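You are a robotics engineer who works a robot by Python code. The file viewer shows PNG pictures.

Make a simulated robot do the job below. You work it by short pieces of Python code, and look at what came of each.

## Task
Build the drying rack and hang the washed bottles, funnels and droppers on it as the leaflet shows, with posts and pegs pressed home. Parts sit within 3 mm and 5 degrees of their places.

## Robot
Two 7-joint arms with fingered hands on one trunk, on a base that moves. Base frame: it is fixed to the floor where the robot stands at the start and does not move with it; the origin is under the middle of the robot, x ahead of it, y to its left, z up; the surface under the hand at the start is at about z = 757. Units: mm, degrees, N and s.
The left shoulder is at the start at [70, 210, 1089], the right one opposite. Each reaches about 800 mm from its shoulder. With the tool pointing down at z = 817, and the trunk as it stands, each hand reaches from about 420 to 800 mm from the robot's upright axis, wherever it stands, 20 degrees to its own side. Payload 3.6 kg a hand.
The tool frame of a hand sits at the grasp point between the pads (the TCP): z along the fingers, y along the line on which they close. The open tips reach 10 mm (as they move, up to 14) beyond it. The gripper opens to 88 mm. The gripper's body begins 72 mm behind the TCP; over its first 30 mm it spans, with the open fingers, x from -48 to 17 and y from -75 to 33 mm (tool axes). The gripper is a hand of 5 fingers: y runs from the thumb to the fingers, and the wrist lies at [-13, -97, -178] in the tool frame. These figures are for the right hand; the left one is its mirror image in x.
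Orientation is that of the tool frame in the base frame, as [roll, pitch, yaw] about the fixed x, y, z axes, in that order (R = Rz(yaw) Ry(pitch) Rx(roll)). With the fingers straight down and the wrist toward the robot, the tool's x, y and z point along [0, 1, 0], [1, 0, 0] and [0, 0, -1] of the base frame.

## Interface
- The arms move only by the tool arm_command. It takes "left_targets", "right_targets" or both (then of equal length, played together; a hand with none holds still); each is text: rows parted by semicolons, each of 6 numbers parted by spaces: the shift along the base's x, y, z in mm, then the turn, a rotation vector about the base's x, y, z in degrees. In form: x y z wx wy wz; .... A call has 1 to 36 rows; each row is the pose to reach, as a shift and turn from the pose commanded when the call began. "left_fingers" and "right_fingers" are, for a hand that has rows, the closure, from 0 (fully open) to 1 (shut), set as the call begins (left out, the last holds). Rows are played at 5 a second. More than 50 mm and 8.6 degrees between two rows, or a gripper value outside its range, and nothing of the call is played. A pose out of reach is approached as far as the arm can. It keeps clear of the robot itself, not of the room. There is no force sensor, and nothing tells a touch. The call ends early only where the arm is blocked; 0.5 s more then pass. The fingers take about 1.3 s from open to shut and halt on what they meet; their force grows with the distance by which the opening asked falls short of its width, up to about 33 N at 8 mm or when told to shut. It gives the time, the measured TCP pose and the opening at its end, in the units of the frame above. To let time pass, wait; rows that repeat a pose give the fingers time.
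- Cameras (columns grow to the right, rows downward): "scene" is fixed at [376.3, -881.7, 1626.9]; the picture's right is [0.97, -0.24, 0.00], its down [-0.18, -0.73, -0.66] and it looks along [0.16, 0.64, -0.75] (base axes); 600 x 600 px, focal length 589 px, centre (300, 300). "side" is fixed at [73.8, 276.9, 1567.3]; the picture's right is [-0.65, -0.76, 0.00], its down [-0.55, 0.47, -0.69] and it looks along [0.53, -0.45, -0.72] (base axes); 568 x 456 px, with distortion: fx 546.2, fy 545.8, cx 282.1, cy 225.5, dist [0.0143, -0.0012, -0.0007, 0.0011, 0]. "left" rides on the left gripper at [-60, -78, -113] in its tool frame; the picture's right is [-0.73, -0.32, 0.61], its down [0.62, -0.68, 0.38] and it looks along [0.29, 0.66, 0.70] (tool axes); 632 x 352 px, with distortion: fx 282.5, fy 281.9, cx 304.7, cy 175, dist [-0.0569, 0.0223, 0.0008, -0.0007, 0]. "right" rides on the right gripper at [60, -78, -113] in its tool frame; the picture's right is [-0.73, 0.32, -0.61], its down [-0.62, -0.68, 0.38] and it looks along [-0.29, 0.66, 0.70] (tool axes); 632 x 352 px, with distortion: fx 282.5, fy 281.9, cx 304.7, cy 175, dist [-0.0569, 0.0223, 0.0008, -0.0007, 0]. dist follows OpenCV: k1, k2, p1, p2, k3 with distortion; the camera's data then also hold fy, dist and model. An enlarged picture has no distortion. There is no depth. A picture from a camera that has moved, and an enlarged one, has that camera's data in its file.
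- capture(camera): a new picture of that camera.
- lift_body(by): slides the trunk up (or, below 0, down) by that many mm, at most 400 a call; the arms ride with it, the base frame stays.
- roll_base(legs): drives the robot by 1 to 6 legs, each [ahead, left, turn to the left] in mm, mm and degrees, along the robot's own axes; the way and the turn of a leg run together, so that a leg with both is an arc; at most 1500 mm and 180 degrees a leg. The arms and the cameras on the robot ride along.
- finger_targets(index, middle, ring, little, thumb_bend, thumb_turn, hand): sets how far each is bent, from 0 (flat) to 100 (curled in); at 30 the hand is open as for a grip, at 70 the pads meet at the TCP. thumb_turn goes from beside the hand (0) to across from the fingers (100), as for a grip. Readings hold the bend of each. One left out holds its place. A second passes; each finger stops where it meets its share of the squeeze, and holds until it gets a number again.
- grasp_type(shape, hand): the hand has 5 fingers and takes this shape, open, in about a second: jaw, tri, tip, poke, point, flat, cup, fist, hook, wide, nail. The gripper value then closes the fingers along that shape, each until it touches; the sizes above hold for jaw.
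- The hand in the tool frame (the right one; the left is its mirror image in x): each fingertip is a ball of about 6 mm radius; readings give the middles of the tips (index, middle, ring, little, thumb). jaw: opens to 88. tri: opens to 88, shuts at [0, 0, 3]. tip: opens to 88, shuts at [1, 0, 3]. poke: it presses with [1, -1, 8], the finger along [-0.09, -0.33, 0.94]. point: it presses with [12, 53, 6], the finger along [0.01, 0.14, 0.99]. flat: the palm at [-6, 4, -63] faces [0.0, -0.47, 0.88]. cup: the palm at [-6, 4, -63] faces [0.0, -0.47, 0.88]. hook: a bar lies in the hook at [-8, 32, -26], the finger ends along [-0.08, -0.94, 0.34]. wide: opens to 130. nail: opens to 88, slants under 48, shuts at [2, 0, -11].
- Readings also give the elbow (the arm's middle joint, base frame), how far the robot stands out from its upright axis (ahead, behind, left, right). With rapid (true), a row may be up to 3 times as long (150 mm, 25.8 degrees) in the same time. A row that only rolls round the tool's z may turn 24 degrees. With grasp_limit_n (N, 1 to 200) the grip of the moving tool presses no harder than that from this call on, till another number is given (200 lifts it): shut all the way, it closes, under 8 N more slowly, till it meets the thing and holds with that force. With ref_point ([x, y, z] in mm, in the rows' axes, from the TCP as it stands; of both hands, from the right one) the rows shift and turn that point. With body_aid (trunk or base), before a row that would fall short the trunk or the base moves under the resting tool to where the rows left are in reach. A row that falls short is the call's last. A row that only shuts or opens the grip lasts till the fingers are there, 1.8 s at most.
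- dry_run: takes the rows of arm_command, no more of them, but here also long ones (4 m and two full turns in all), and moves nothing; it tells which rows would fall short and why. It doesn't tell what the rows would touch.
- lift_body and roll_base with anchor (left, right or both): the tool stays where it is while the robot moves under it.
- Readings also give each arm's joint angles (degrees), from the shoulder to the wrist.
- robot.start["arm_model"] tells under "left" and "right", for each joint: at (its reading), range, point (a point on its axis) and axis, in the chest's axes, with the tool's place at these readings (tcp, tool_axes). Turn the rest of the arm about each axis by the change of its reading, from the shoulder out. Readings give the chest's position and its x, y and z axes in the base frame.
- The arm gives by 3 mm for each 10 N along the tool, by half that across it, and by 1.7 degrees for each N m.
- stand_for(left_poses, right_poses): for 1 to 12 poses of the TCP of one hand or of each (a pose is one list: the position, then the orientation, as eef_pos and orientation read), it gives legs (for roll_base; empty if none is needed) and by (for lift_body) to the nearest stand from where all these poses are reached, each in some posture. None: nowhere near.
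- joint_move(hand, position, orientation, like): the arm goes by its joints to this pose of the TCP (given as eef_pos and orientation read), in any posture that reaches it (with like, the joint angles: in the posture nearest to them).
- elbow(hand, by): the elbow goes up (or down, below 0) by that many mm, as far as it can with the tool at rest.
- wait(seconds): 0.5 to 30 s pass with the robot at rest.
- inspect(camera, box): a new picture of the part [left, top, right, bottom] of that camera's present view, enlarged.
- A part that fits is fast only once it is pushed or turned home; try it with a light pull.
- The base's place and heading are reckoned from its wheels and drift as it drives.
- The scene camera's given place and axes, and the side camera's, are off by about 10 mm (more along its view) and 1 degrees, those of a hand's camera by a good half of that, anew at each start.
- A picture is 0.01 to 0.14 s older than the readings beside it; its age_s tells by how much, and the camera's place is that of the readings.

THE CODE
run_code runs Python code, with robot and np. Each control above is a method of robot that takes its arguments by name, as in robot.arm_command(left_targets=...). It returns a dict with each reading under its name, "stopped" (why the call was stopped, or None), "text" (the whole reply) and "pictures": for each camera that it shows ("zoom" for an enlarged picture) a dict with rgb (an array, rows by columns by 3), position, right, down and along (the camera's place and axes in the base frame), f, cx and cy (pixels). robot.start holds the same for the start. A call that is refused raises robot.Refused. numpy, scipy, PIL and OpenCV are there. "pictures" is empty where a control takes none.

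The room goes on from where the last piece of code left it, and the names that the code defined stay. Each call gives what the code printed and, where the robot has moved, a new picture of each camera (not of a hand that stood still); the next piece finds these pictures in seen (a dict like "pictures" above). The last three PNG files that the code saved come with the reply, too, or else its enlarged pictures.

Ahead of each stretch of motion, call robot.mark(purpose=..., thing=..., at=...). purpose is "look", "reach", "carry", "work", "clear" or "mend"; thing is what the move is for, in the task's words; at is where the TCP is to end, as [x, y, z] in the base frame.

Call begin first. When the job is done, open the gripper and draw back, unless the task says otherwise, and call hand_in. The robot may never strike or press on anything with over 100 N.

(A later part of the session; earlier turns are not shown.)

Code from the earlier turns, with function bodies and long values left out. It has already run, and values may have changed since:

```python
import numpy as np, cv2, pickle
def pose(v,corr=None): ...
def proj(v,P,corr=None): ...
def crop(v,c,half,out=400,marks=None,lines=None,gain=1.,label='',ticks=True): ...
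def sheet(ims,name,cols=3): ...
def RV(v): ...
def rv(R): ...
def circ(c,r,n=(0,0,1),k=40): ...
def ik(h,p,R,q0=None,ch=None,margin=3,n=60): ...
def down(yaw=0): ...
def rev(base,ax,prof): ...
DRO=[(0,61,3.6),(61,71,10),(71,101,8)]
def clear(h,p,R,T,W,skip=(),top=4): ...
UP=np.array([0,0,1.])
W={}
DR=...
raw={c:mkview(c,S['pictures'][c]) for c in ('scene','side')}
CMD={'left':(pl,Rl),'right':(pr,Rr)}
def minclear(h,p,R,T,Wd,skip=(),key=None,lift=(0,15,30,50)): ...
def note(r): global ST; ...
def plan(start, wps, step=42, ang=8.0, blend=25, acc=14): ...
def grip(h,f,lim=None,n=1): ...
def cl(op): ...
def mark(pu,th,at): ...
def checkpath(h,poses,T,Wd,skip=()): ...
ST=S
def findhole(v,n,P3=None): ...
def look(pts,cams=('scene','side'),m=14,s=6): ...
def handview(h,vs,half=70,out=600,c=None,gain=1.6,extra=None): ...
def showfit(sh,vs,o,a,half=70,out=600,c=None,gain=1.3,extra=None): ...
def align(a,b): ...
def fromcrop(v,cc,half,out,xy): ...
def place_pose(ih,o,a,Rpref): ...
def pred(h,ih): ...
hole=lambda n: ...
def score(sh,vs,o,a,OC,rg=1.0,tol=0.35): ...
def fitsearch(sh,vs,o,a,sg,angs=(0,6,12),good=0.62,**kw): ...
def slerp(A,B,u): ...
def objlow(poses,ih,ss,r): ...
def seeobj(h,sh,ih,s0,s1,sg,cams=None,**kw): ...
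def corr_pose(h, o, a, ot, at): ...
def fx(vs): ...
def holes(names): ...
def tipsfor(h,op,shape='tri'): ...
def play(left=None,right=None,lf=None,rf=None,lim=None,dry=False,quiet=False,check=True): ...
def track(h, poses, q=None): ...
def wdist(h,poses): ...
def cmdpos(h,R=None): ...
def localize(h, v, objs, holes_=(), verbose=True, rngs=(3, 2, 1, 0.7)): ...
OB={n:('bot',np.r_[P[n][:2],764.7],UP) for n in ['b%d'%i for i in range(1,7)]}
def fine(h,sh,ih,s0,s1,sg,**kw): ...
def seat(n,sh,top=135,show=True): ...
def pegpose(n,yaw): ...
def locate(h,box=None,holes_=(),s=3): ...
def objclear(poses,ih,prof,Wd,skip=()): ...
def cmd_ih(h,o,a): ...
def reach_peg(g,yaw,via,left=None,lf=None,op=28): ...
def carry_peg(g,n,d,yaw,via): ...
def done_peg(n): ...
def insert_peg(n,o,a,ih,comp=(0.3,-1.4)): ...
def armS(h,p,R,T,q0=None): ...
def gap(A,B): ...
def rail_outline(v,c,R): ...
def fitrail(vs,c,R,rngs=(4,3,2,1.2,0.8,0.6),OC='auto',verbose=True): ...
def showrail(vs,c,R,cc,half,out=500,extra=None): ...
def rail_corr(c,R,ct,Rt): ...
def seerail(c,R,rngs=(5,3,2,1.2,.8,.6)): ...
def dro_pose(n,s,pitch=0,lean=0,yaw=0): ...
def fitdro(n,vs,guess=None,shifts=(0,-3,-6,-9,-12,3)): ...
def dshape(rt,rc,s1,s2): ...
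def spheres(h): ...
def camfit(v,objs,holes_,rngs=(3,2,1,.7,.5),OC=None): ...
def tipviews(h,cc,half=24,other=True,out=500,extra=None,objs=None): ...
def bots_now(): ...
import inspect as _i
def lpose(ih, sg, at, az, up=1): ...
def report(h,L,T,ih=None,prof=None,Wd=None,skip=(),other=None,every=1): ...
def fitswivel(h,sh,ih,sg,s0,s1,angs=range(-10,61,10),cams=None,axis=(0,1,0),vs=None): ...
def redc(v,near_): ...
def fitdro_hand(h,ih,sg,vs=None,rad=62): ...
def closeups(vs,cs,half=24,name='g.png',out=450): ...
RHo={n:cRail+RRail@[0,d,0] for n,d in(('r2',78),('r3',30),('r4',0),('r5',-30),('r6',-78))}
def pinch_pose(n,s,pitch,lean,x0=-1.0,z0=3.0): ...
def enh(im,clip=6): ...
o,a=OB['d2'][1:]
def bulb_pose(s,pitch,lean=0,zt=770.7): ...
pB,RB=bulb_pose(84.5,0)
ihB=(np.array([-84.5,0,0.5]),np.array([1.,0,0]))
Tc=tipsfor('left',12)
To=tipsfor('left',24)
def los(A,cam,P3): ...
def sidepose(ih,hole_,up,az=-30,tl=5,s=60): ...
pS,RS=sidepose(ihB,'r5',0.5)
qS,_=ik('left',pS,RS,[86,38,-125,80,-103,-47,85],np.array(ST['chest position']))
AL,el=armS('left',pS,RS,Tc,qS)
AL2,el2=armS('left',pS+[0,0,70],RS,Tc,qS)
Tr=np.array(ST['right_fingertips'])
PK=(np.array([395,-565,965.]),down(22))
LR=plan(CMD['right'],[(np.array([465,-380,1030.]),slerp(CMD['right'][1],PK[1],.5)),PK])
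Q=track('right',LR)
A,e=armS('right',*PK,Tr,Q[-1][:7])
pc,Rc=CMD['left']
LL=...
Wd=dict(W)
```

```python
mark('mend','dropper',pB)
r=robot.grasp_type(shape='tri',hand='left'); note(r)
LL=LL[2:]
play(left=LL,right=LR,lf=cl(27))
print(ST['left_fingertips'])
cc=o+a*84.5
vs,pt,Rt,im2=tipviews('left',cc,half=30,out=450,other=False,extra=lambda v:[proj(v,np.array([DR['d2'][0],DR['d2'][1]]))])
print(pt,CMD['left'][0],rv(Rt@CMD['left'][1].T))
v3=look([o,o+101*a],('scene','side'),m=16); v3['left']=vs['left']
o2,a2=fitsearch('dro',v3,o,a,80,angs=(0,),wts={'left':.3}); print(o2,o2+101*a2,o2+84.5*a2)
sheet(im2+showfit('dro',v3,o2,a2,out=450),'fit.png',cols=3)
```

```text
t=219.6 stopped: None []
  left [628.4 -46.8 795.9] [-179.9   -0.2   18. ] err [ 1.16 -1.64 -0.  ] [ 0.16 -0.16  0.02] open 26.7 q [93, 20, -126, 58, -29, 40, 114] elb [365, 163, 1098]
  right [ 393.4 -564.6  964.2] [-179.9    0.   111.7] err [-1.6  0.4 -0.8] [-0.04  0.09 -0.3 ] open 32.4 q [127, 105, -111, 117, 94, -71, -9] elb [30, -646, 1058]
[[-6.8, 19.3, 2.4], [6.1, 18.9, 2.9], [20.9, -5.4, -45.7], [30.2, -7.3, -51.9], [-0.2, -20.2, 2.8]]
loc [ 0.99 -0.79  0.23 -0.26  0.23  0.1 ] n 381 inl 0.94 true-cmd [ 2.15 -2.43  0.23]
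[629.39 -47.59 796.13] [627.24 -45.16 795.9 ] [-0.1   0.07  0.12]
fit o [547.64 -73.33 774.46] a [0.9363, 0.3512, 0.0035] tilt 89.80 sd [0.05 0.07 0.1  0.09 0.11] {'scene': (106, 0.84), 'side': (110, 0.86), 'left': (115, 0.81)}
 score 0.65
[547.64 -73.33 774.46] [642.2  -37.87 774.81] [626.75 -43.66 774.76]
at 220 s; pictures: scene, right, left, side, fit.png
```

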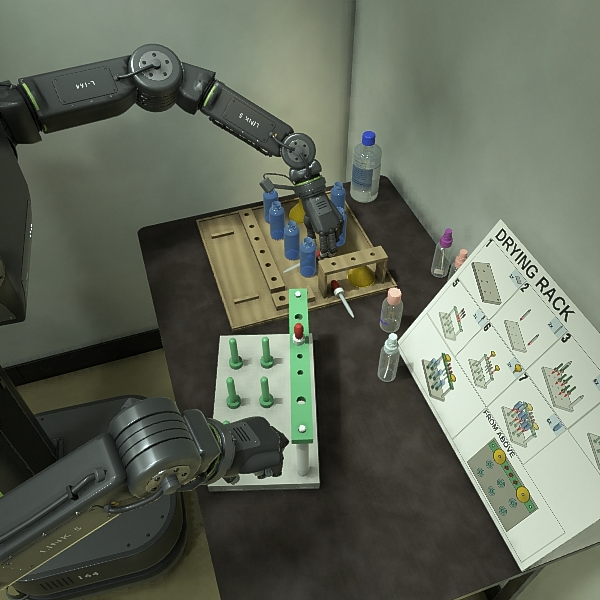

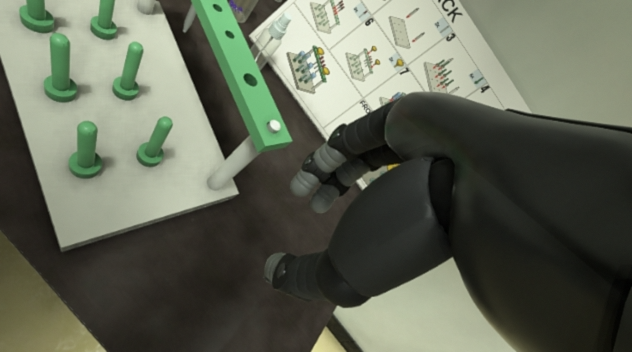

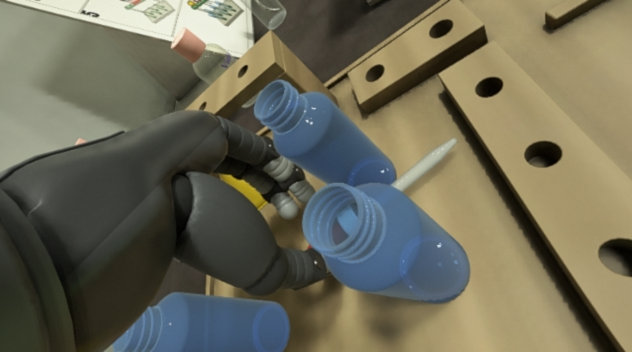

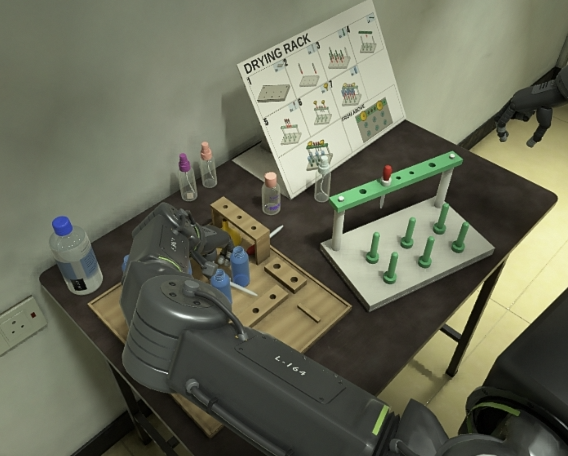

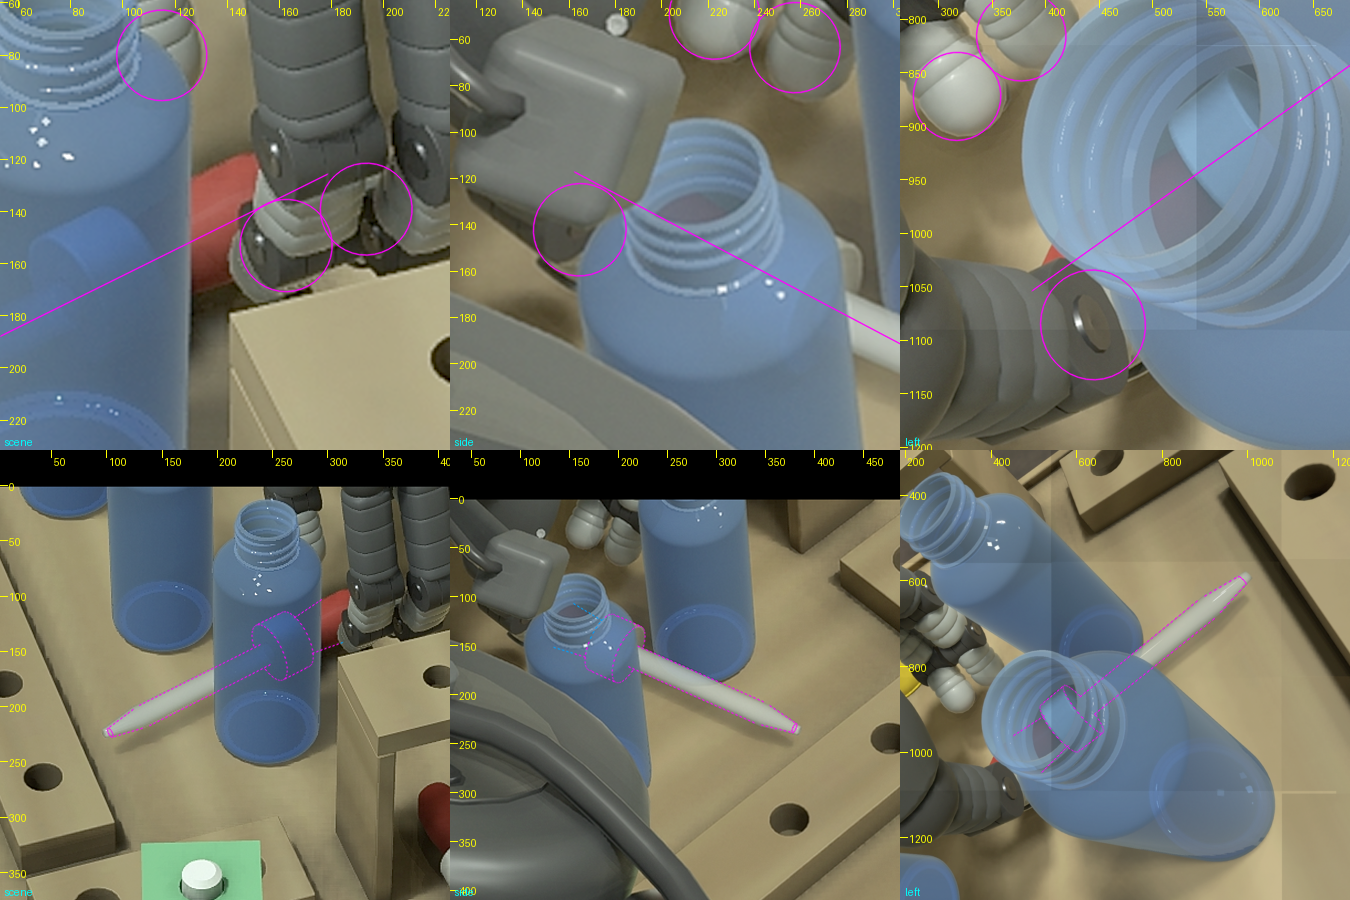

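```python
o,a=o2,a2; DR['d2']=(o,o+101*a)
Rn=RV([0,0,2.3])@RB; pn=np.array([625.3,-41.6,774.6])
mark('mend','dropper',pn)
play(left=[(pn+[0.3,-0.6,14],Rn),(pn+[0,0,6],Rn),(pn+[0,0,1],Rn),(pn,Rn)],lf=cl(24))
grip('left',1.0,lim=2.5)
print(ST['left_fingertips'],ST['left_bend'])
vs,pt,Rt,im2=tipviews('left',cc,half=30,out=450,other=False,extra=lambda v:[proj(v,np.array([DR['d2'][0],DR['d2'][1]]))])
v3=look([o,o+101*a],('scene','side'),m=16); v3['left']=vs['left']
o2,a2=fitsearch('dro',v3,o,a,80,angs=(0,),wts={'left':.3}); print(o2,o2+101*a2,o2+84.5*a2)
ihL=(Rt.T@(o2-pt),Rt.T@a2); print(ihL,ihL[0]+84.5*ihL[1])
sheet(im2+showfit('dro',v3,o2,a2,out=450),'fit.png',cols=3)
```

```text
t=220.9 stopped: None []
  left [624.4 -42.7 774.2] [180.    0.1  20.2] err [-0.9 -1.1 -0.4] [-0.03  0.09 -0.08] open 24.3 q [91, 21, -127, 58, -29, 37, 114] elb [363, 166, 1086]
t=222.4 stopped: None []
  left [624.3 -42.4 774.4] [179.9   0.1  20.2] err [-1.  -0.8 -0.2] [-0.13  0.06 -0.08] open 7.8 q [91, 21, -127, 58, -29, 37, 114] elb [363, 166, 1088]
[[-8.0, 9.3, 3.5], [7.1, 10.3, 4.5], [19.8, -6.3, -48.1], [31.5, -7.0, -53.6], [-0.5, -12.5, 3.2]] [67.0, 66.0, 96.0, 97.0, 65.0, 100.0]
loc [ 0.01 -1.33  0.44 -0.31  0.21  0.01] n 373 inl 0.92 true-cmd [-0.99 -2.13  0.24]
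fit o [546.35 -70.74 776.61] a [0.9378, 0.3461, -0.026] tilt 88.51 sd [0.06 0.07 0.1  0.09 0.12] {'scene': (105, 0.79), 'side': (81, 0.7), 'left': (96, 0.94)}
 score 0.58
[546.35 -70.74 776.61] [641.07 -35.78 773.98] [625.59 -41.5  774.41]
(array([-82.5 ,  -1.58,  -1.19]), array([ 1.  , -0.  ,  0.02])) [ 1.98 -1.65  0.41]
at 223 s; pictures: scene, left, side, fit.png
```

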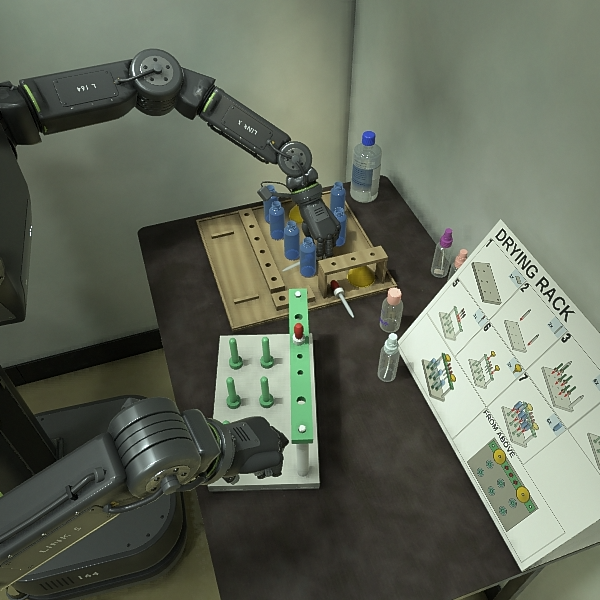

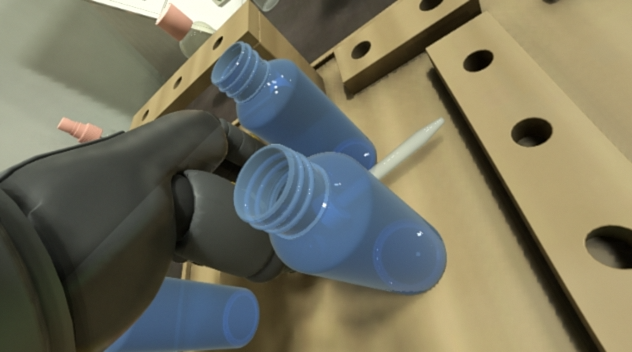

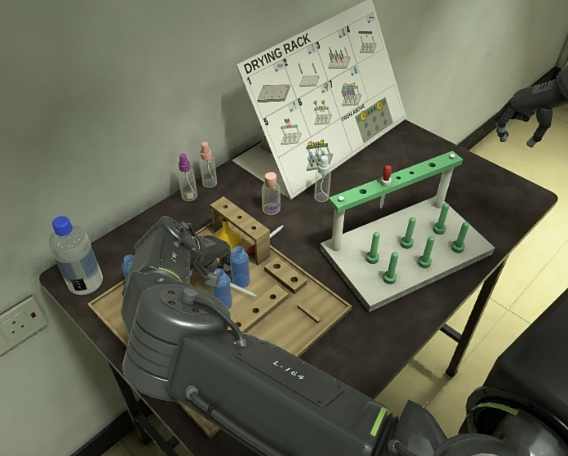

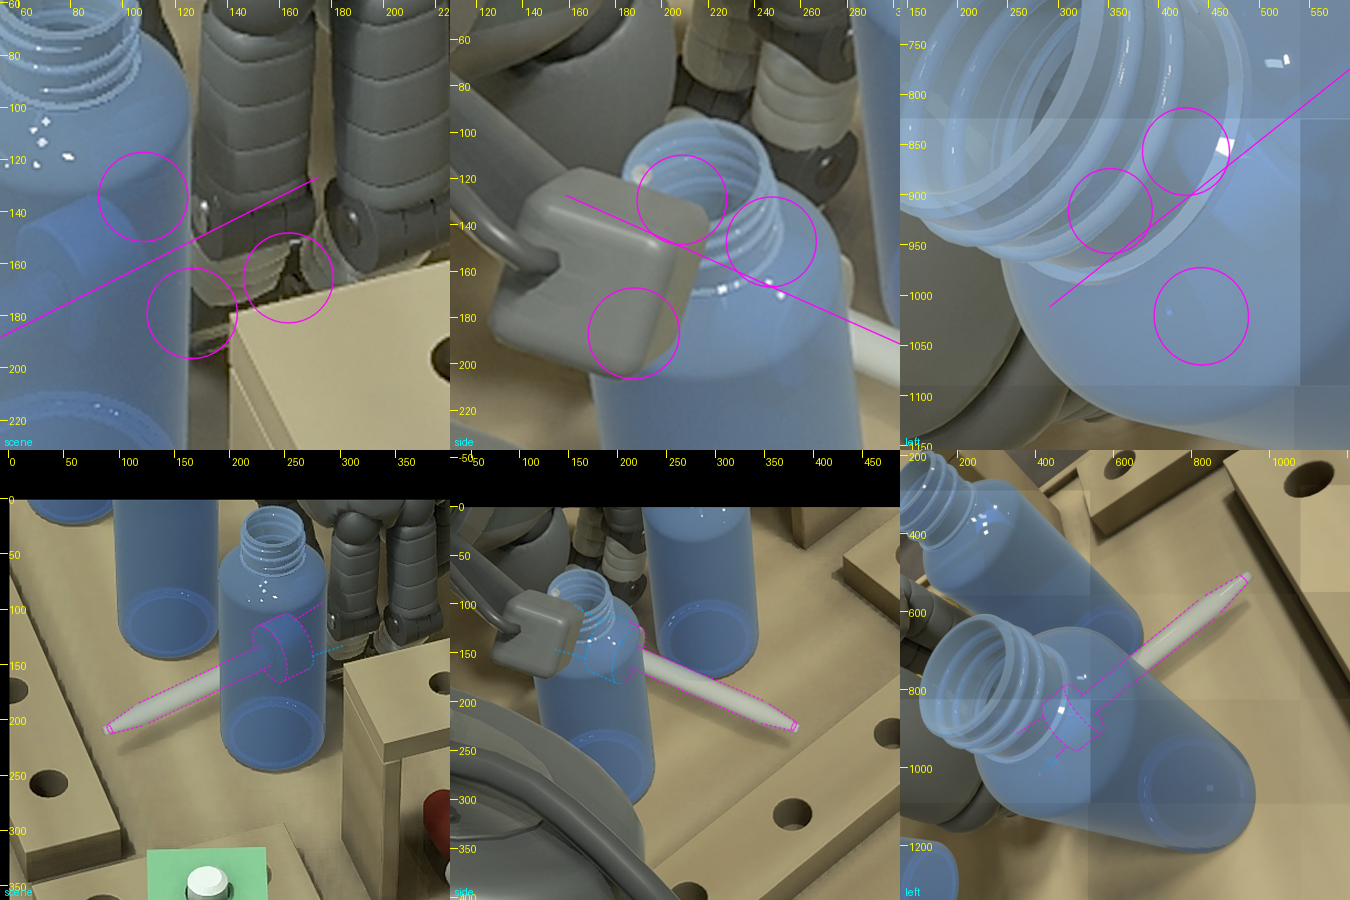

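```python
OB.pop('d2',None); W.pop('d2',None)
pc,Rc=CMD['left']; Tt=np.array(ST['left_fingertips'])
ihC=cmd_ih('left',o2,a2); print(ihC)
ph,Rh=sidepose(ihL,'r5',12,s=0)
LL=plan(CMD['left'],[(pc+[0,2,20],Rc,14),(pc+[0,3,100],Rc,40),(np.array([555,-170,975.]),slerp(Rc,Rh,0.5),48),(ph+[-22,45,22],slerp(Rc,Rh,0.97),48),(ph,Rh,25)],ang=8.3)
report('left',LL,Tt,ihC,DRO)
print(track('left',LL).round(0)[::3]); play(left=LL,dry=True)
```

```text
(array([-84.16,  -0.03,  -2.01]), array([1.  , 0.  , 0.03]))
 0 [625. -41. 784.] hand (6.9, 'b4', 'index') obj (3.5, 'b4') arms 522.1 elb [ 365.  164. 1091.]
 1 [625. -40. 798.] hand (7.4, 'b4', 'index') obj (4.4, 'b4') arms 520.1 elb [ 364.  168. 1101.]
 2 [625. -39. 822.] hand (8.8, 'b4', 'index') obj (4.8, 'b4') arms 515.7 elb [ 362.  172. 1117.]
 3 [625. -39. 857.] hand (18.3, 'b4', 'indextip') obj (12.6, 'b4') arms 509.9 elb [ 358.  176. 1141.]
 4 [618. -52. 885.] hand (23.7, 'b4', 'indextip') obj (21.1, 'b4') arms 490.9 elb [ 351.  185. 1164.]
 5 [605. -77. 904.] hand (40.0, 'b4', 'thumbtip') obj (36.3, 'b4') arms 458.7 elb [ 342.  192. 1185.]
 6 [ 591. -102.  923.] hand (59.0, 'b4', 'thumbtip') obj (60.1, 'b4') arms 428.5 elb [ 335.  191. 1206.]
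 7 [ 578. -127.  942.] hand (84.4, 'b4', 'thumbtip') obj (87.1, 'b4') arms 400.3 elb [ 328.  182. 1228.]
 8 [ 564. -153.  962.] hand (91.0, 'railR', 'index') obj (80.8, 'railR') arms 373.8 elb [ 321.  164. 1254.]
 9 [ 550. -183.  978.] hand (77.1, 'railR', 'indextip') obj (59.3, 'railR') arms 340.4 elb [ 313.  131. 1278.]
10 [ 535. -223.  988.] hand (64.8, 'PA', 'indextip') obj (38.6, 'railR') arms 298.0 elb [ 309.   90. 1291.]
11 [ 520. -263.  997.] hand (72.8, 'PA', 'indextip') obj (36.9, 'railR') arms 256.2 elb [ 303.   48. 1296.]
12 [ 504. -304. 1007.] hand (54.0, 'd1R', 'indextip') obj (35.1, 'railR') arms 215.3 elb [ 294.    7. 1296.]
13 [ 490. -342. 1016.] hand (56.5, 'd1R', 'indextip') obj (25.7, 'd1R') arms 177.7 elb [ 287.  -24. 1290.]
14 [ 485. -369. 1019.] hand (64.6, 'd1R', 'indextip') obj (26.2, 'd1R') arms 151.9 elb [ 286.  -43. 1280.]
15 [ 490. -389. 1013.] hand (61.6, 'd1R', 'thumbtip') obj (22.5, 'railR') arms 132.5 elb [ 300.  -44. 1261.]
16 [ 498. -407. 1004.] hand (56.0, 'd1R', 'thumb') obj (13.6, 'railR') arms 116.8 elb [ 315.  -45. 1238.]
17 [ 502. -414. 1001.] hand (54.5, 'd1R', 'thumb') obj (10.1, 'railR') arms 110.7 elb [ 320.  -45. 1228.]
[[  92.   21. -127.   58.  -29.   38.  115.    0.]
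 [ 102.   23. -128.   64.  -29.   41.  120.    0.]
 [ 116.   26. -132.   91.  -39.   16.  122.    0.]
 [ 131.   13. -143.  108.  -43.  -17.  121.    0.]
 [ 136.  -10. -144.  109.  -32.  -45.  105.    0.]
 [ 132.  -23. -142.   98.  -30.  -52.   96.    0.]]
18 rows; ['every row is in reach']
at 223 s; pictures: scene, side
```

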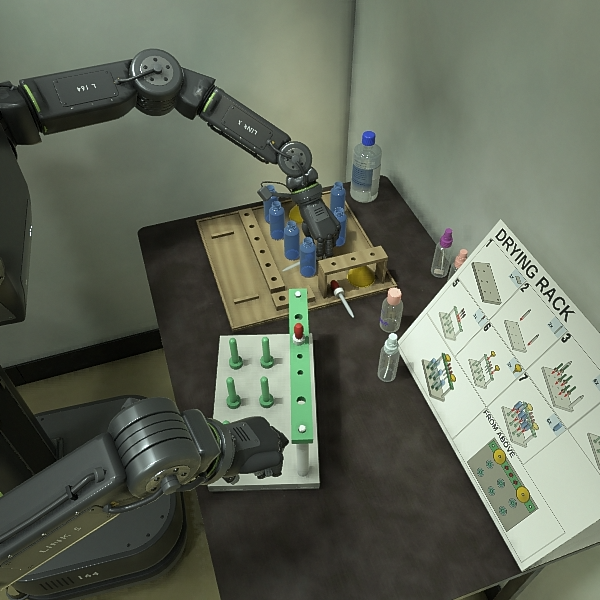

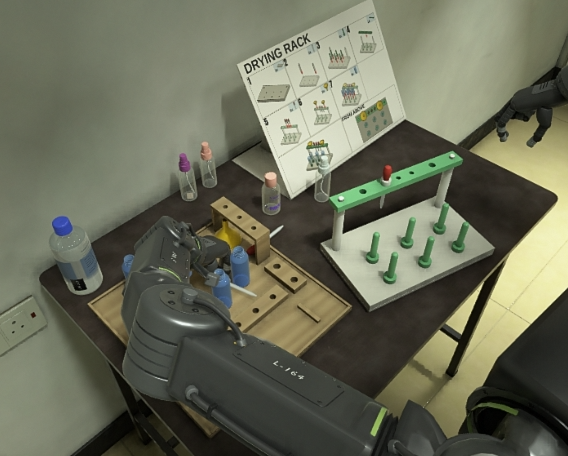

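```python
ok=play(left=LL+[(ph-[0,0,d],Rh) for d in(20,45,72)],dry=True)
if ok:
    mark('carry','dropper',ph)
    play(left=LL)
    print(ST['left_fingertips'],ST['left_bend'])
    vs,o2,a2=seeobj('left','dro',ihL,0,101,84,cams=('scene','side','left','right'),wts={'left':.3,'right':.1})
    print(o2,a2,'tip-hole',o2-RHo['r5'],cmd_ih('left',o2,a2))
    sheet(showfit('dro',vs,o2,a2,out=450),'fit.png',cols=4)
```

```text
21 rows; ['every row is in reach']
Traceback (most recent call last):
  File "code114", line 4, in <module>
    play(left=LL)
    ~~~~^^^^^^^^^
  File "code42", line 16, in play
    r=robot.arm_command(**kw); note(r)
Refused: row 6 steps farther than a row can; nothing moved
at 223 s; pictures: scene, side
```

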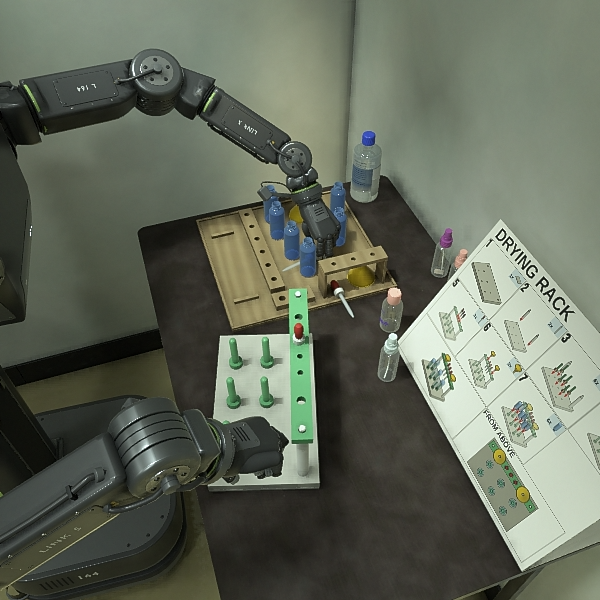

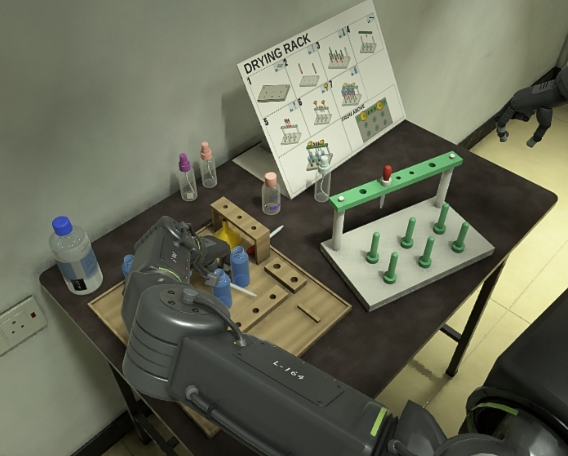

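```python
def maxstep(h,L):
    X=[CMD[h]]+list(L); return max(np.linalg.norm(X[i+1][0]-X[i][0]) for i in range(len(L))).round(1),max(np.linalg.norm(rv(X[i+1][1]@X[i][1].T)) for i in range(len(L))).round(2)
LL=plan(CMD['left'],[(pc+[0,2,20],Rc,14),(pc+[0,3,100],Rc,40),(np.array([555,-170,975.]),slerp(Rc,Rh,0.5),46),(ph+[-22,45,22],slerp(Rc,Rh,0.97),46),(ph,Rh,25)],ang=7.8)
print(len(LL),maxstep('left',LL),objclear(LL[4:-1],ihC,DRO,W))
mark('carry','dropper',ph)
play(left=LL)
print(ST['left_fingertips'],ST['left_bend'])
vs,o2,a2=seeobj('left','dro',ihL,0,101,84,cams=('scene','side','left','right'),wts={'left':.3,'right':.1})
print(o2,a2,'tip-hole',o2-RHo['r5'],cmd_ih('left',o2,a2))
sheet(showfit('dro',vs,o2,a2,out=450),'fit.png',cols=4)
```

```text
19 (np.float64(40.1), np.float64(8.4)) (13.6, 'railR', 13)
t=226.9 stopped: None []
  left [ 500.7 -414.4 1001.5] [178.2 -86.  -28.2] err [-1.28 -0.48  0.94] [-0.11  0.16  0.01] open 6.3 q [101, -4, -114, 92, -28, -32, 48] elb [370, 30, 1144]
[[-7.6, 9.3, 2.7], [7.1, 10.3, 4.5], [21.7, -5.3, -50.2], [31.2, -6.9, -54.3], [-1.2, -11.5, 2.3]] [67.0, 66.0, 98.0, 99.0, 67.0, 100.0]
fit o [ 494.46 -412.64  917.69] a [0.0897, -0.0465, 0.9949] tilt 5.80 sd [0.08 0.14 0.11 0.1  0.17] {'scene': (89, 0.93), 'side': (6, 0.67), 'left': (133, 0.8), 'right': (46, 0.63)}
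 score 0.74
 moved in hand [ 0.03 -3.33 -1.69] 0.71
[ 494.46 -412.64  917.69] [ 0.09 -0.05  0.99] tip-hole [-2.44 -3.56 11.35] (array([-83.17,   2.73,  -1.47]), array([ 1.  , -0.01,  0.03]))
at 227 s; pictures: scene, left, side, fit.png
```

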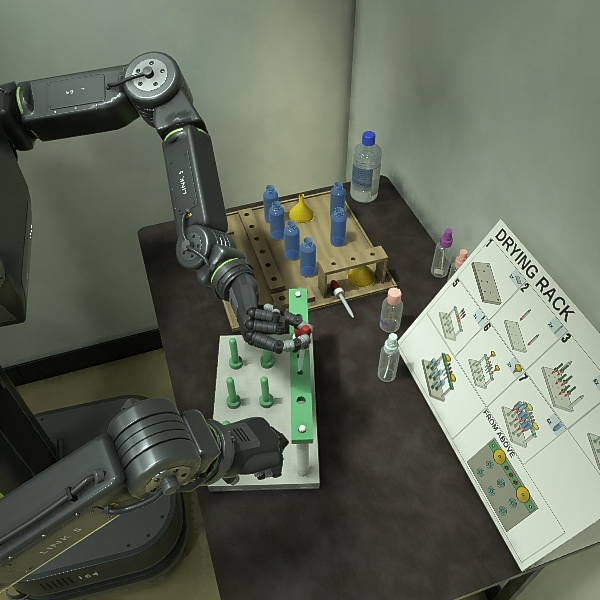

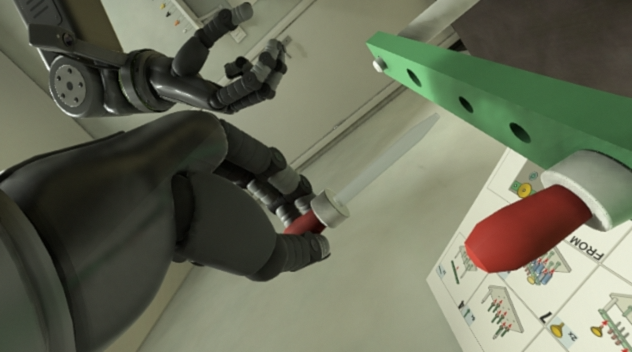

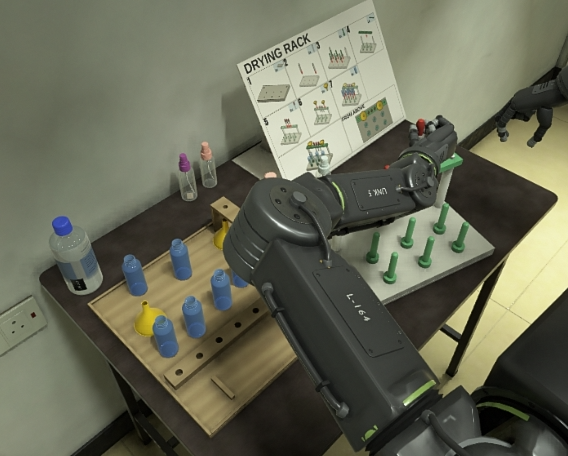

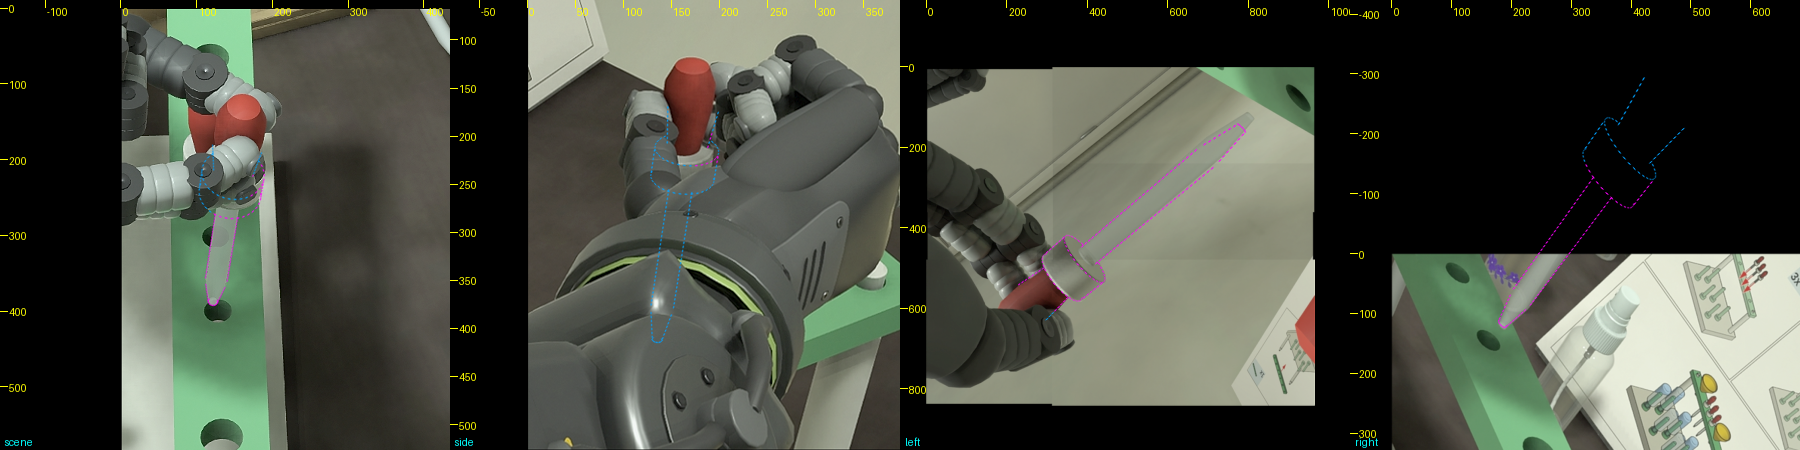

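```python
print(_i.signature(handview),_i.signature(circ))
H=RHo['r5']; vv=look([H,H+[0,0,25],RHo['r4'],RHo['r6']],('scene','left','right'),m=14)
ims=[]
for k,v in vv.items():
    pp,RR,f_=pose(v); c=H+[0,0,8]; z=(c-pp)@RR[:,2]
    t=np.linspace(0,2*np.pi,40); ring=lambda C,r:C+r*np.c_[np.cos(t),np.sin(t),0*t]
    ims.append(crop(v,proj(v,c),22*f_/z,600,lines=[proj(v,ring(H,4.55)),proj(v,np.array([o2,o2+20*a2]))],gain=1.4,label=k))
    try: print(k,findhole(v,'r5'),proj(v,H),proj(v,o2))
    except Exception as e: print(k,'err',e,proj(v,H),proj(v,o2))
sheet(ims,'h.png')
```

```text
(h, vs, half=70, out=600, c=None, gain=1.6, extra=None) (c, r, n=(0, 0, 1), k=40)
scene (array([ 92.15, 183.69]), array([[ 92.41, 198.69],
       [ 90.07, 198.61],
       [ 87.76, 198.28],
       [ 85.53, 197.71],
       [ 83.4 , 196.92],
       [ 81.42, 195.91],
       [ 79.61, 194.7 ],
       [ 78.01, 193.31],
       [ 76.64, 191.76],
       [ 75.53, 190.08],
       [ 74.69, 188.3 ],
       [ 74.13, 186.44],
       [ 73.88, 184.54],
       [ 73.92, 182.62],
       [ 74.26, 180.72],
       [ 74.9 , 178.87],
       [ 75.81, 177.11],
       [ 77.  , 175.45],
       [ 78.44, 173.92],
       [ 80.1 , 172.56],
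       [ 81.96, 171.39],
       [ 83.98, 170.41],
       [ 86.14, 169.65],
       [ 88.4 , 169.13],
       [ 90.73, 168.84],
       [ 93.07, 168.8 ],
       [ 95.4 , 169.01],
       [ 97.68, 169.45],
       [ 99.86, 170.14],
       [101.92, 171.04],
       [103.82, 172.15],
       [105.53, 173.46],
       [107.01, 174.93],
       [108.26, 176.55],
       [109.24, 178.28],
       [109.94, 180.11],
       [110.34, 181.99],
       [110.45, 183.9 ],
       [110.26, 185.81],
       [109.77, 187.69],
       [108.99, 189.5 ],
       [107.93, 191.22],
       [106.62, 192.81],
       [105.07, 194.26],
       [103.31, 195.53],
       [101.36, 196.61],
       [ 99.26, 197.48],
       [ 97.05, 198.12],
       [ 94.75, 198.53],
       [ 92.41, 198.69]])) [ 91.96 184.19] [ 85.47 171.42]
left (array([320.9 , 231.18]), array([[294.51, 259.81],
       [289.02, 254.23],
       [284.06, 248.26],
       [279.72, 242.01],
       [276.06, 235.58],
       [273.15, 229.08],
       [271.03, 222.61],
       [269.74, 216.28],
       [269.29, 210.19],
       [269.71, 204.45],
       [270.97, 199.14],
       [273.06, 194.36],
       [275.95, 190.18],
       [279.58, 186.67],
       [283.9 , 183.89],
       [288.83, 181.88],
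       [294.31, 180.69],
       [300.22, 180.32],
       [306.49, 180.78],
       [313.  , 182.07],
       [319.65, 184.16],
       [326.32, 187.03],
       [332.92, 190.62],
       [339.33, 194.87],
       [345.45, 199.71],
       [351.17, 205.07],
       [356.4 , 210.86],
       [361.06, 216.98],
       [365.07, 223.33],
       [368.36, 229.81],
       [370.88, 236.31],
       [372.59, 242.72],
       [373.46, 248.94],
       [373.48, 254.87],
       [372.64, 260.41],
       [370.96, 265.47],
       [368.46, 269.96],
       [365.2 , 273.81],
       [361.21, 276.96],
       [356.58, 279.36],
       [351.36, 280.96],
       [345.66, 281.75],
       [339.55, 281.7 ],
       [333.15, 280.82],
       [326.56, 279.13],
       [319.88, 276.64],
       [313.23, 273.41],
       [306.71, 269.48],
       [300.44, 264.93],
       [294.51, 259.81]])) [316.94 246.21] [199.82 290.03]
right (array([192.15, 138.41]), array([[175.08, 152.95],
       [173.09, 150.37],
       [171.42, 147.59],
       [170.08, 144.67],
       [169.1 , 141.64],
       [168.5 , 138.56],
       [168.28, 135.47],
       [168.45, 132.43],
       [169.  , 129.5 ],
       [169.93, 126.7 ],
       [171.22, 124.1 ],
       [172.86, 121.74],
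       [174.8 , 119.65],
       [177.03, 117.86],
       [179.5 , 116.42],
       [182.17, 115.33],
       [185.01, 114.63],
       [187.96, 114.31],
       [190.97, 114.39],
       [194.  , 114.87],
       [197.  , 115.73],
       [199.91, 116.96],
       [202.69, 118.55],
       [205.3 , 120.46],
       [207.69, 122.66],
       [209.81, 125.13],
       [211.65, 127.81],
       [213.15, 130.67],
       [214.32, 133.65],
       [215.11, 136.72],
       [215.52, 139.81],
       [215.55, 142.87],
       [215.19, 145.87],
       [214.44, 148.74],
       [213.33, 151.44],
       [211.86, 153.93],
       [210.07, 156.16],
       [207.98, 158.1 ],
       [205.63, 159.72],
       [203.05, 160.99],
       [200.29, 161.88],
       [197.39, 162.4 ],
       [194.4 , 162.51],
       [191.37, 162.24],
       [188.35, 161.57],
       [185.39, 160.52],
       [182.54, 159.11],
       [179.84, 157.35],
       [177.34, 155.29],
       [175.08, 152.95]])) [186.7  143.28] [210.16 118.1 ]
at 227 s; pictures: h.png
```

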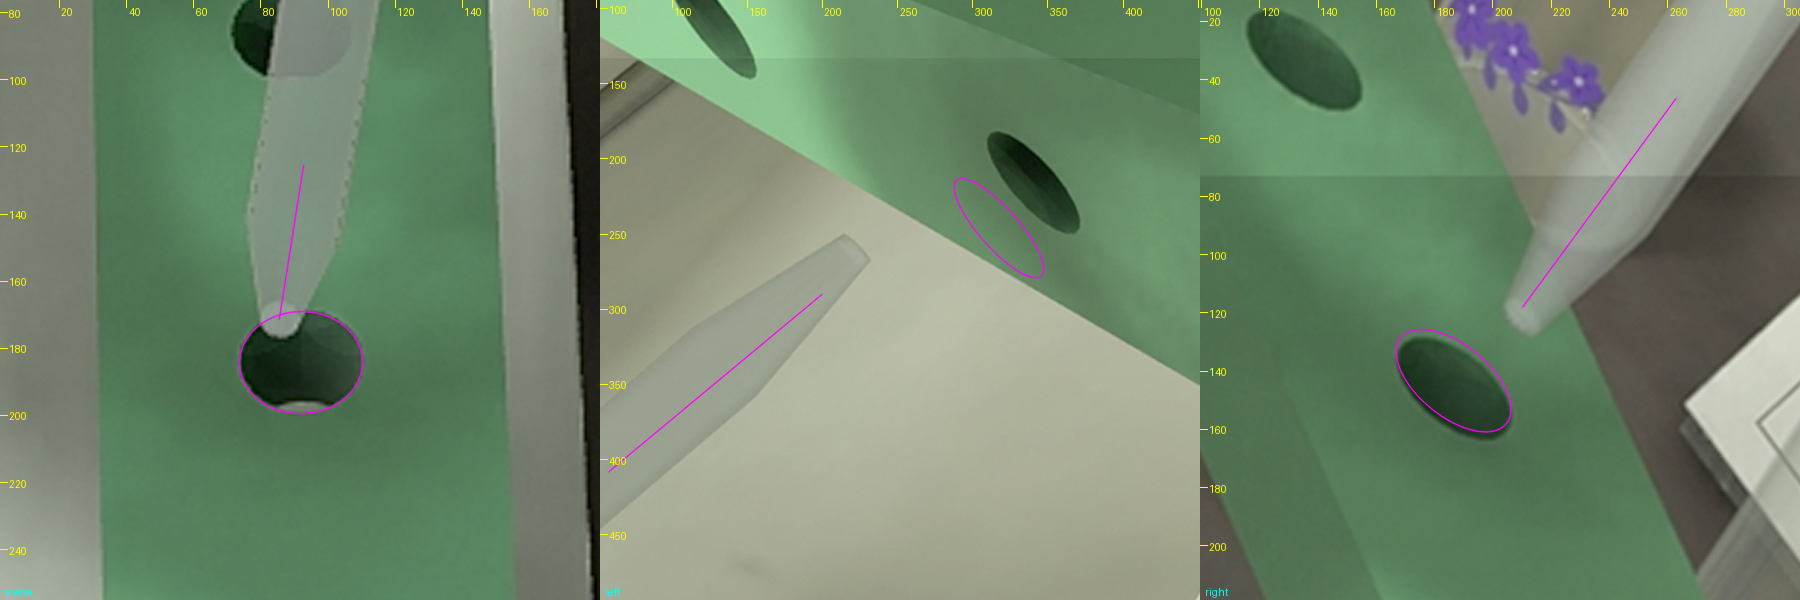

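```python
ihC=cmd_ih('left',o2,a2); at=np.array([0.07,-0.038,1]); at/=np.linalg.norm(at); Hm=H-[0,0,6]
ds=[13.5,10,6,0,-9,-21,-34,-45,-51,-53.0]
L=[place_pose(ihC,Hm+at*d,at,CMD['left'][1]) for d in ds]
print(maxstep('left',L),checkpath('left',L,Tt,W))
mark('carry','dropper',L[-1][0])
play(left=L)
print(ST['left_fingertips'],ST['left_bend'])
o=Hm+at*ds[-1]
vs=look([o,o+101*at],('scene','side','left','right'),m=20)
o2,a2=fitsearch('dro',vs,o,at,60,angs=(0,),wts={'left':.05,'right':.3}); print('collar-hole',o2+60*a2-H,a2)
sheet(showfit('dro',vs,o2,a2,out=450),'fit.png',cols=4)
```

```text
(np.float64(13.0), np.float64(1.25)) ((8.2, 'h1', 'camera'), 9)
t=229.2 stopped: None []
  left [ 499.6 -407.3  932.4] [-170.5  -87.2  -39.4] err [0.53 0.34 1.88] [ 0.27 -0.06  0.1 ] open 6.3 q [82, -1, -108, 88, -38, -29, 35] elb [372, 44, 1047]
[[-7.6, 9.3, 2.7], [7.1, 10.3, 4.5], [21.7, -5.3, -50.2], [31.2, -6.9, -54.3], [-1.2, -11.5, 2.3]] [67.0, 66.0, 98.0, 99.0, 67.0, 100.0]
fit o [ 491.8  -408.6   848.95] a [0.1102, 0.0053, 0.9939] tilt 6.33 sd [0.23 0.23 0.15 0.21 0.23] {'scene': (34, 0.97), 'side': (18, 0.94), 'left': (56, 0.5), 'right': (58, 0.95)}
 score 0.51
collar-hole [1.51 0.8  2.25] [0.11 0.01 0.99]
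at 229 s; pictures: scene, left, side, fit.png
```

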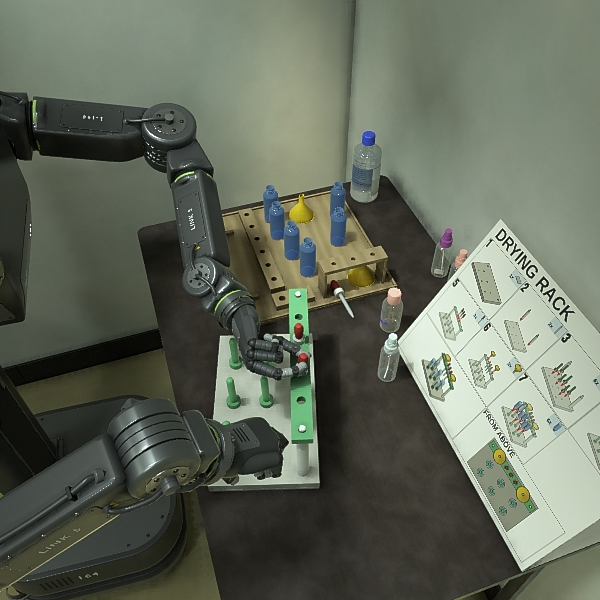

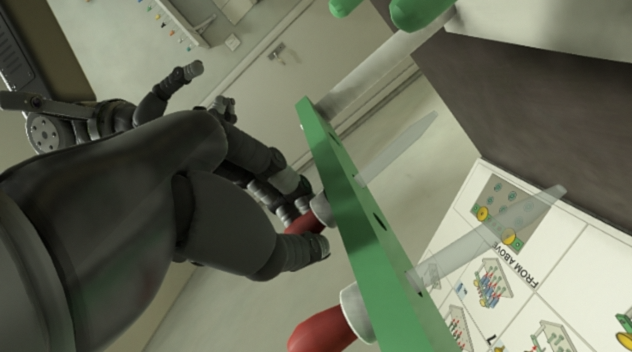

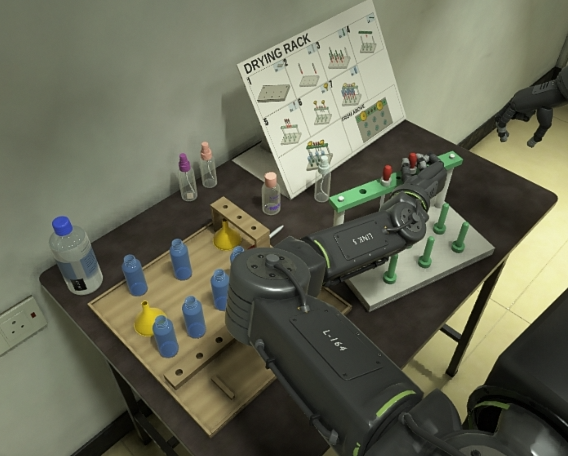

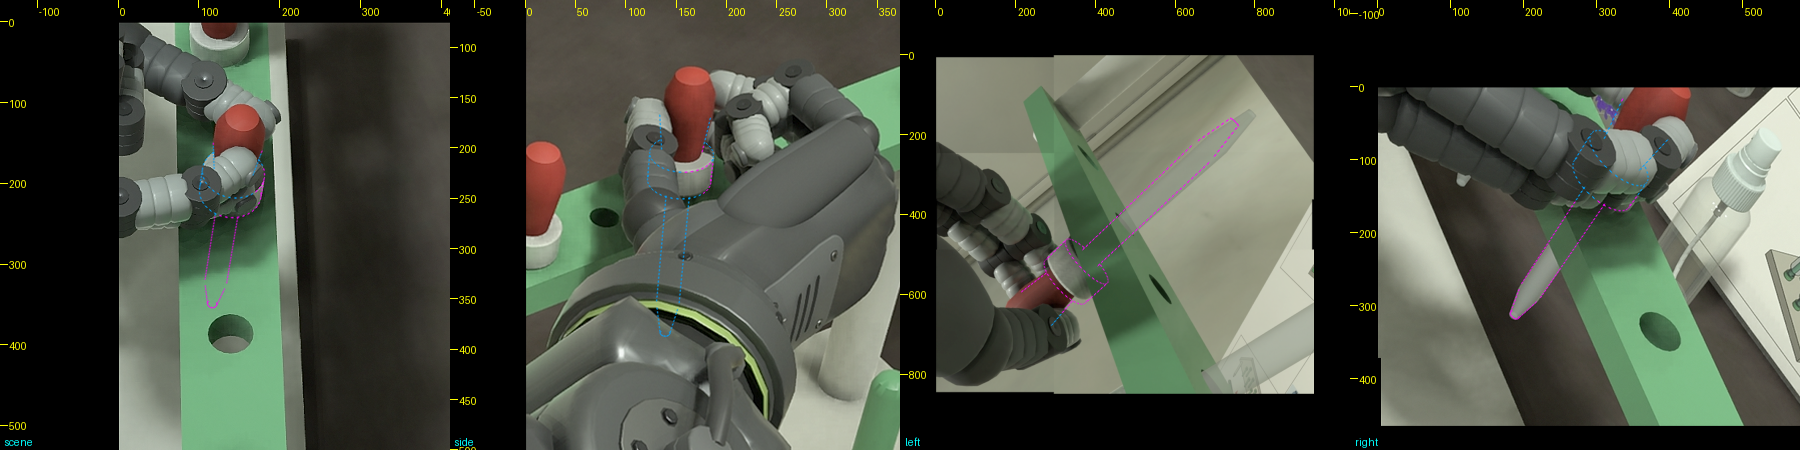

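```python
W['d2R']=rev(RHo['r5']-[0,0,60],UP,DRO)
print([x[1] for x in W['stand']]); print([x[1] for x in W['violet']]); print([x[1] for x in W['tray']])
vs=look([DR['d3'][0],DR['d3'][1]],('scene','side'),m=20); sheet(showfit('dro',vs,*OB['d3'][1:],out=500),'d3.png',cols=2)
Tl=tipsfor('left',16); res=[]
def tube_pose(n,s,pitch,lean,z0=-0.5):
    p,R=dro_pose(n,s,pitch,lean); a,b=DR[n]; u=(b-a)/np.linalg.norm(b-a); return a+u*s-R@[0,0,z0],R
for s in(21,25,29):
  for pitch in(0,8,15,22):
    for lean in(-20,-10,0,10):
        p,R=tube_pose('d3',s,pitch,lean); q,e=ik('left',p,R,[90,20,-125,60,40,-40,85],np.array(ST['chest position']))
        res.append((minclear('left',p,R,Tl,W,skip=('d3','table','tray')),s,pitch,lean,wdist('left',[(p,R)])[0],np.round(q),round(float(e),1)))
res.sort(key=lambda x:-x[0][0])
for x in res[:20]: print(x)
```

```text
[(array([ 671.5, -135.1,  835.3]), [65, 17, 4], 4.16), (array([ 609.66, -139.6 ,  798.  ]), [3, 17, 33], 4.16), (array([ 733.34, -130.6 ,  798.  ]), [3, 17, 33], 4.16)]
[(array([ 711.54, -246.46,  757.  ]), array([ 711.54, -246.46,  829.  ]), 18), (array([ 711.54, -246.46,  829.  ]), array([ 711.54, -246.46,  853.  ]), 11)]
[([577, -11.5, 761], [170, 164, 4], 4.16), (array([565.25, 150.07, 765.  ]), [170, 2, 4], 4.16), (array([ 588.75, -173.07,  765.  ]), [170, 2, 4], 4.16), (array([744.56,   0.69, 765.  ]), [2, 164, 4], 4.16), (array([409.44, -23.69, 765.  ]), [2, 164, 4], 4.16)]
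((8.8, 'railR', 'wrist'), 21, 15, 10, np.float64(624.0), array([ 75., -20., -90.,  22.,  48., -70.,  54.]), 19.5)
((8.7, 'railR', 'wrist'), 25, 15, 10, np.float64(621.0), array([ 75., -20., -90.,  21.,  48., -70.,  54.]), 17.5)
((8.6, 'stand', 'little'), 21, 8, 10, np.float64(609.0), array([ 75., -20., -90.,  19.,  53., -66.,  53.]), 8.0)
((6.9, 'violet', 'index'), 21, 22, 10, np.float64(639.0), array([ 74., -20., -90.,  24.,  43., -74.,  55.]), 31.4)
((6.9, 'railR', 'wrist'), 25, 22, 10, np.float64(637.0), array([ 74., -20., -90.,  24.,  43., -74.,  54.]), 29.4)
((6.1, 'stand', 'little'), 29, 15, 10, np.float64(619.0), array([ 75., -20., -90.,  21.,  48., -70.,  53.]), 15.6)
((6.1, 'railR', 'wrist'), 29, 22, 10, np.float64(634.0), array([ 74., -20., -90.,  24.,  43., -74.,  54.]), 27.4)
((4.6, 'stand', 'little'), 25, 8, 10, np.float64(607.0), array([ 75., -20., -90.,  19.,  53., -66.,  53.]), 6.1)
((0.6, 'stand', 'little'), 29, 8, 10, np.float64(605.0), array([ 75., -20., -90.,  18.,  54., -66.,  52.]), 4.3)
((0.3, 'stand', 'little'), 21, 0, 0, np.float64(572.0), array([  84.,   -9., -115.,   46.,   63.,  -56.,   80.]), 0.1)
((-1.0, 'stand', 'palm'), 21, 0, 10, np.float64(594.0), array([  81.,  -15., -112.,   27.,   80.,  -57.,   59.]), 0.1)
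((-3.5, 'stand', 'little'), 25, 0, 0, np.float64(569.0), array([  84.,   -8., -116.,   48.,   63.,  -56.,   81.]), 0.0)
((-3.7, 'railR', 'wrist'), 29, 8, 0, np.float64(582.0), array([  83.,  -13., -117.,   39.,   65.,  -61.,   74.]), 0.0)
((-4.7, 'stand', 'little'), 25, 0, 10, np.float64(592.0), array([  82.,  -14., -113.,   30.,   80.,  -57.,   60.]), 0.0)
((-5.7, 'railR', 'wrist'), 25, 8, 0, np.float64(584.0), array([  82.,  -15., -117.,   37.,   65.,  -61.,   73.]), 0.0)
((-7.4, 'railR', 'wrist'), 21, 8, 0, np.float64(586.0), array([  82.,  -16., -117.,   35.,   65.,  -60.,   72.]), 0.0)
((-7.5, 'stand', 'little'), 29, 0, 0, np.float64(567.0), array([  84.,   -7., -116.,   49.,   62.,  -56.,   81.]), 0.0)
((-8.7, 'stand', 'little'), 29, 0, 10, np.float64(589.0), array([  82.,  -12., -113.,   33.,   79.,  -57.,   62.]), 0.1)
((-12.6, 'railR', 'wrist'), 21, 0, -10, np.float64(555.0), array([  83.,   -6., -117.,   56.,   46.,  -58.,   95.]), 0.0)
((-12.9, 'railR', 'camera'), 25, 0, -10, np.float64(552.0), array([  84.,   -6., -117.,   57.,   46.,  -58.,   96.]), 0.0)
at 229 s; pictures: d3.png
```

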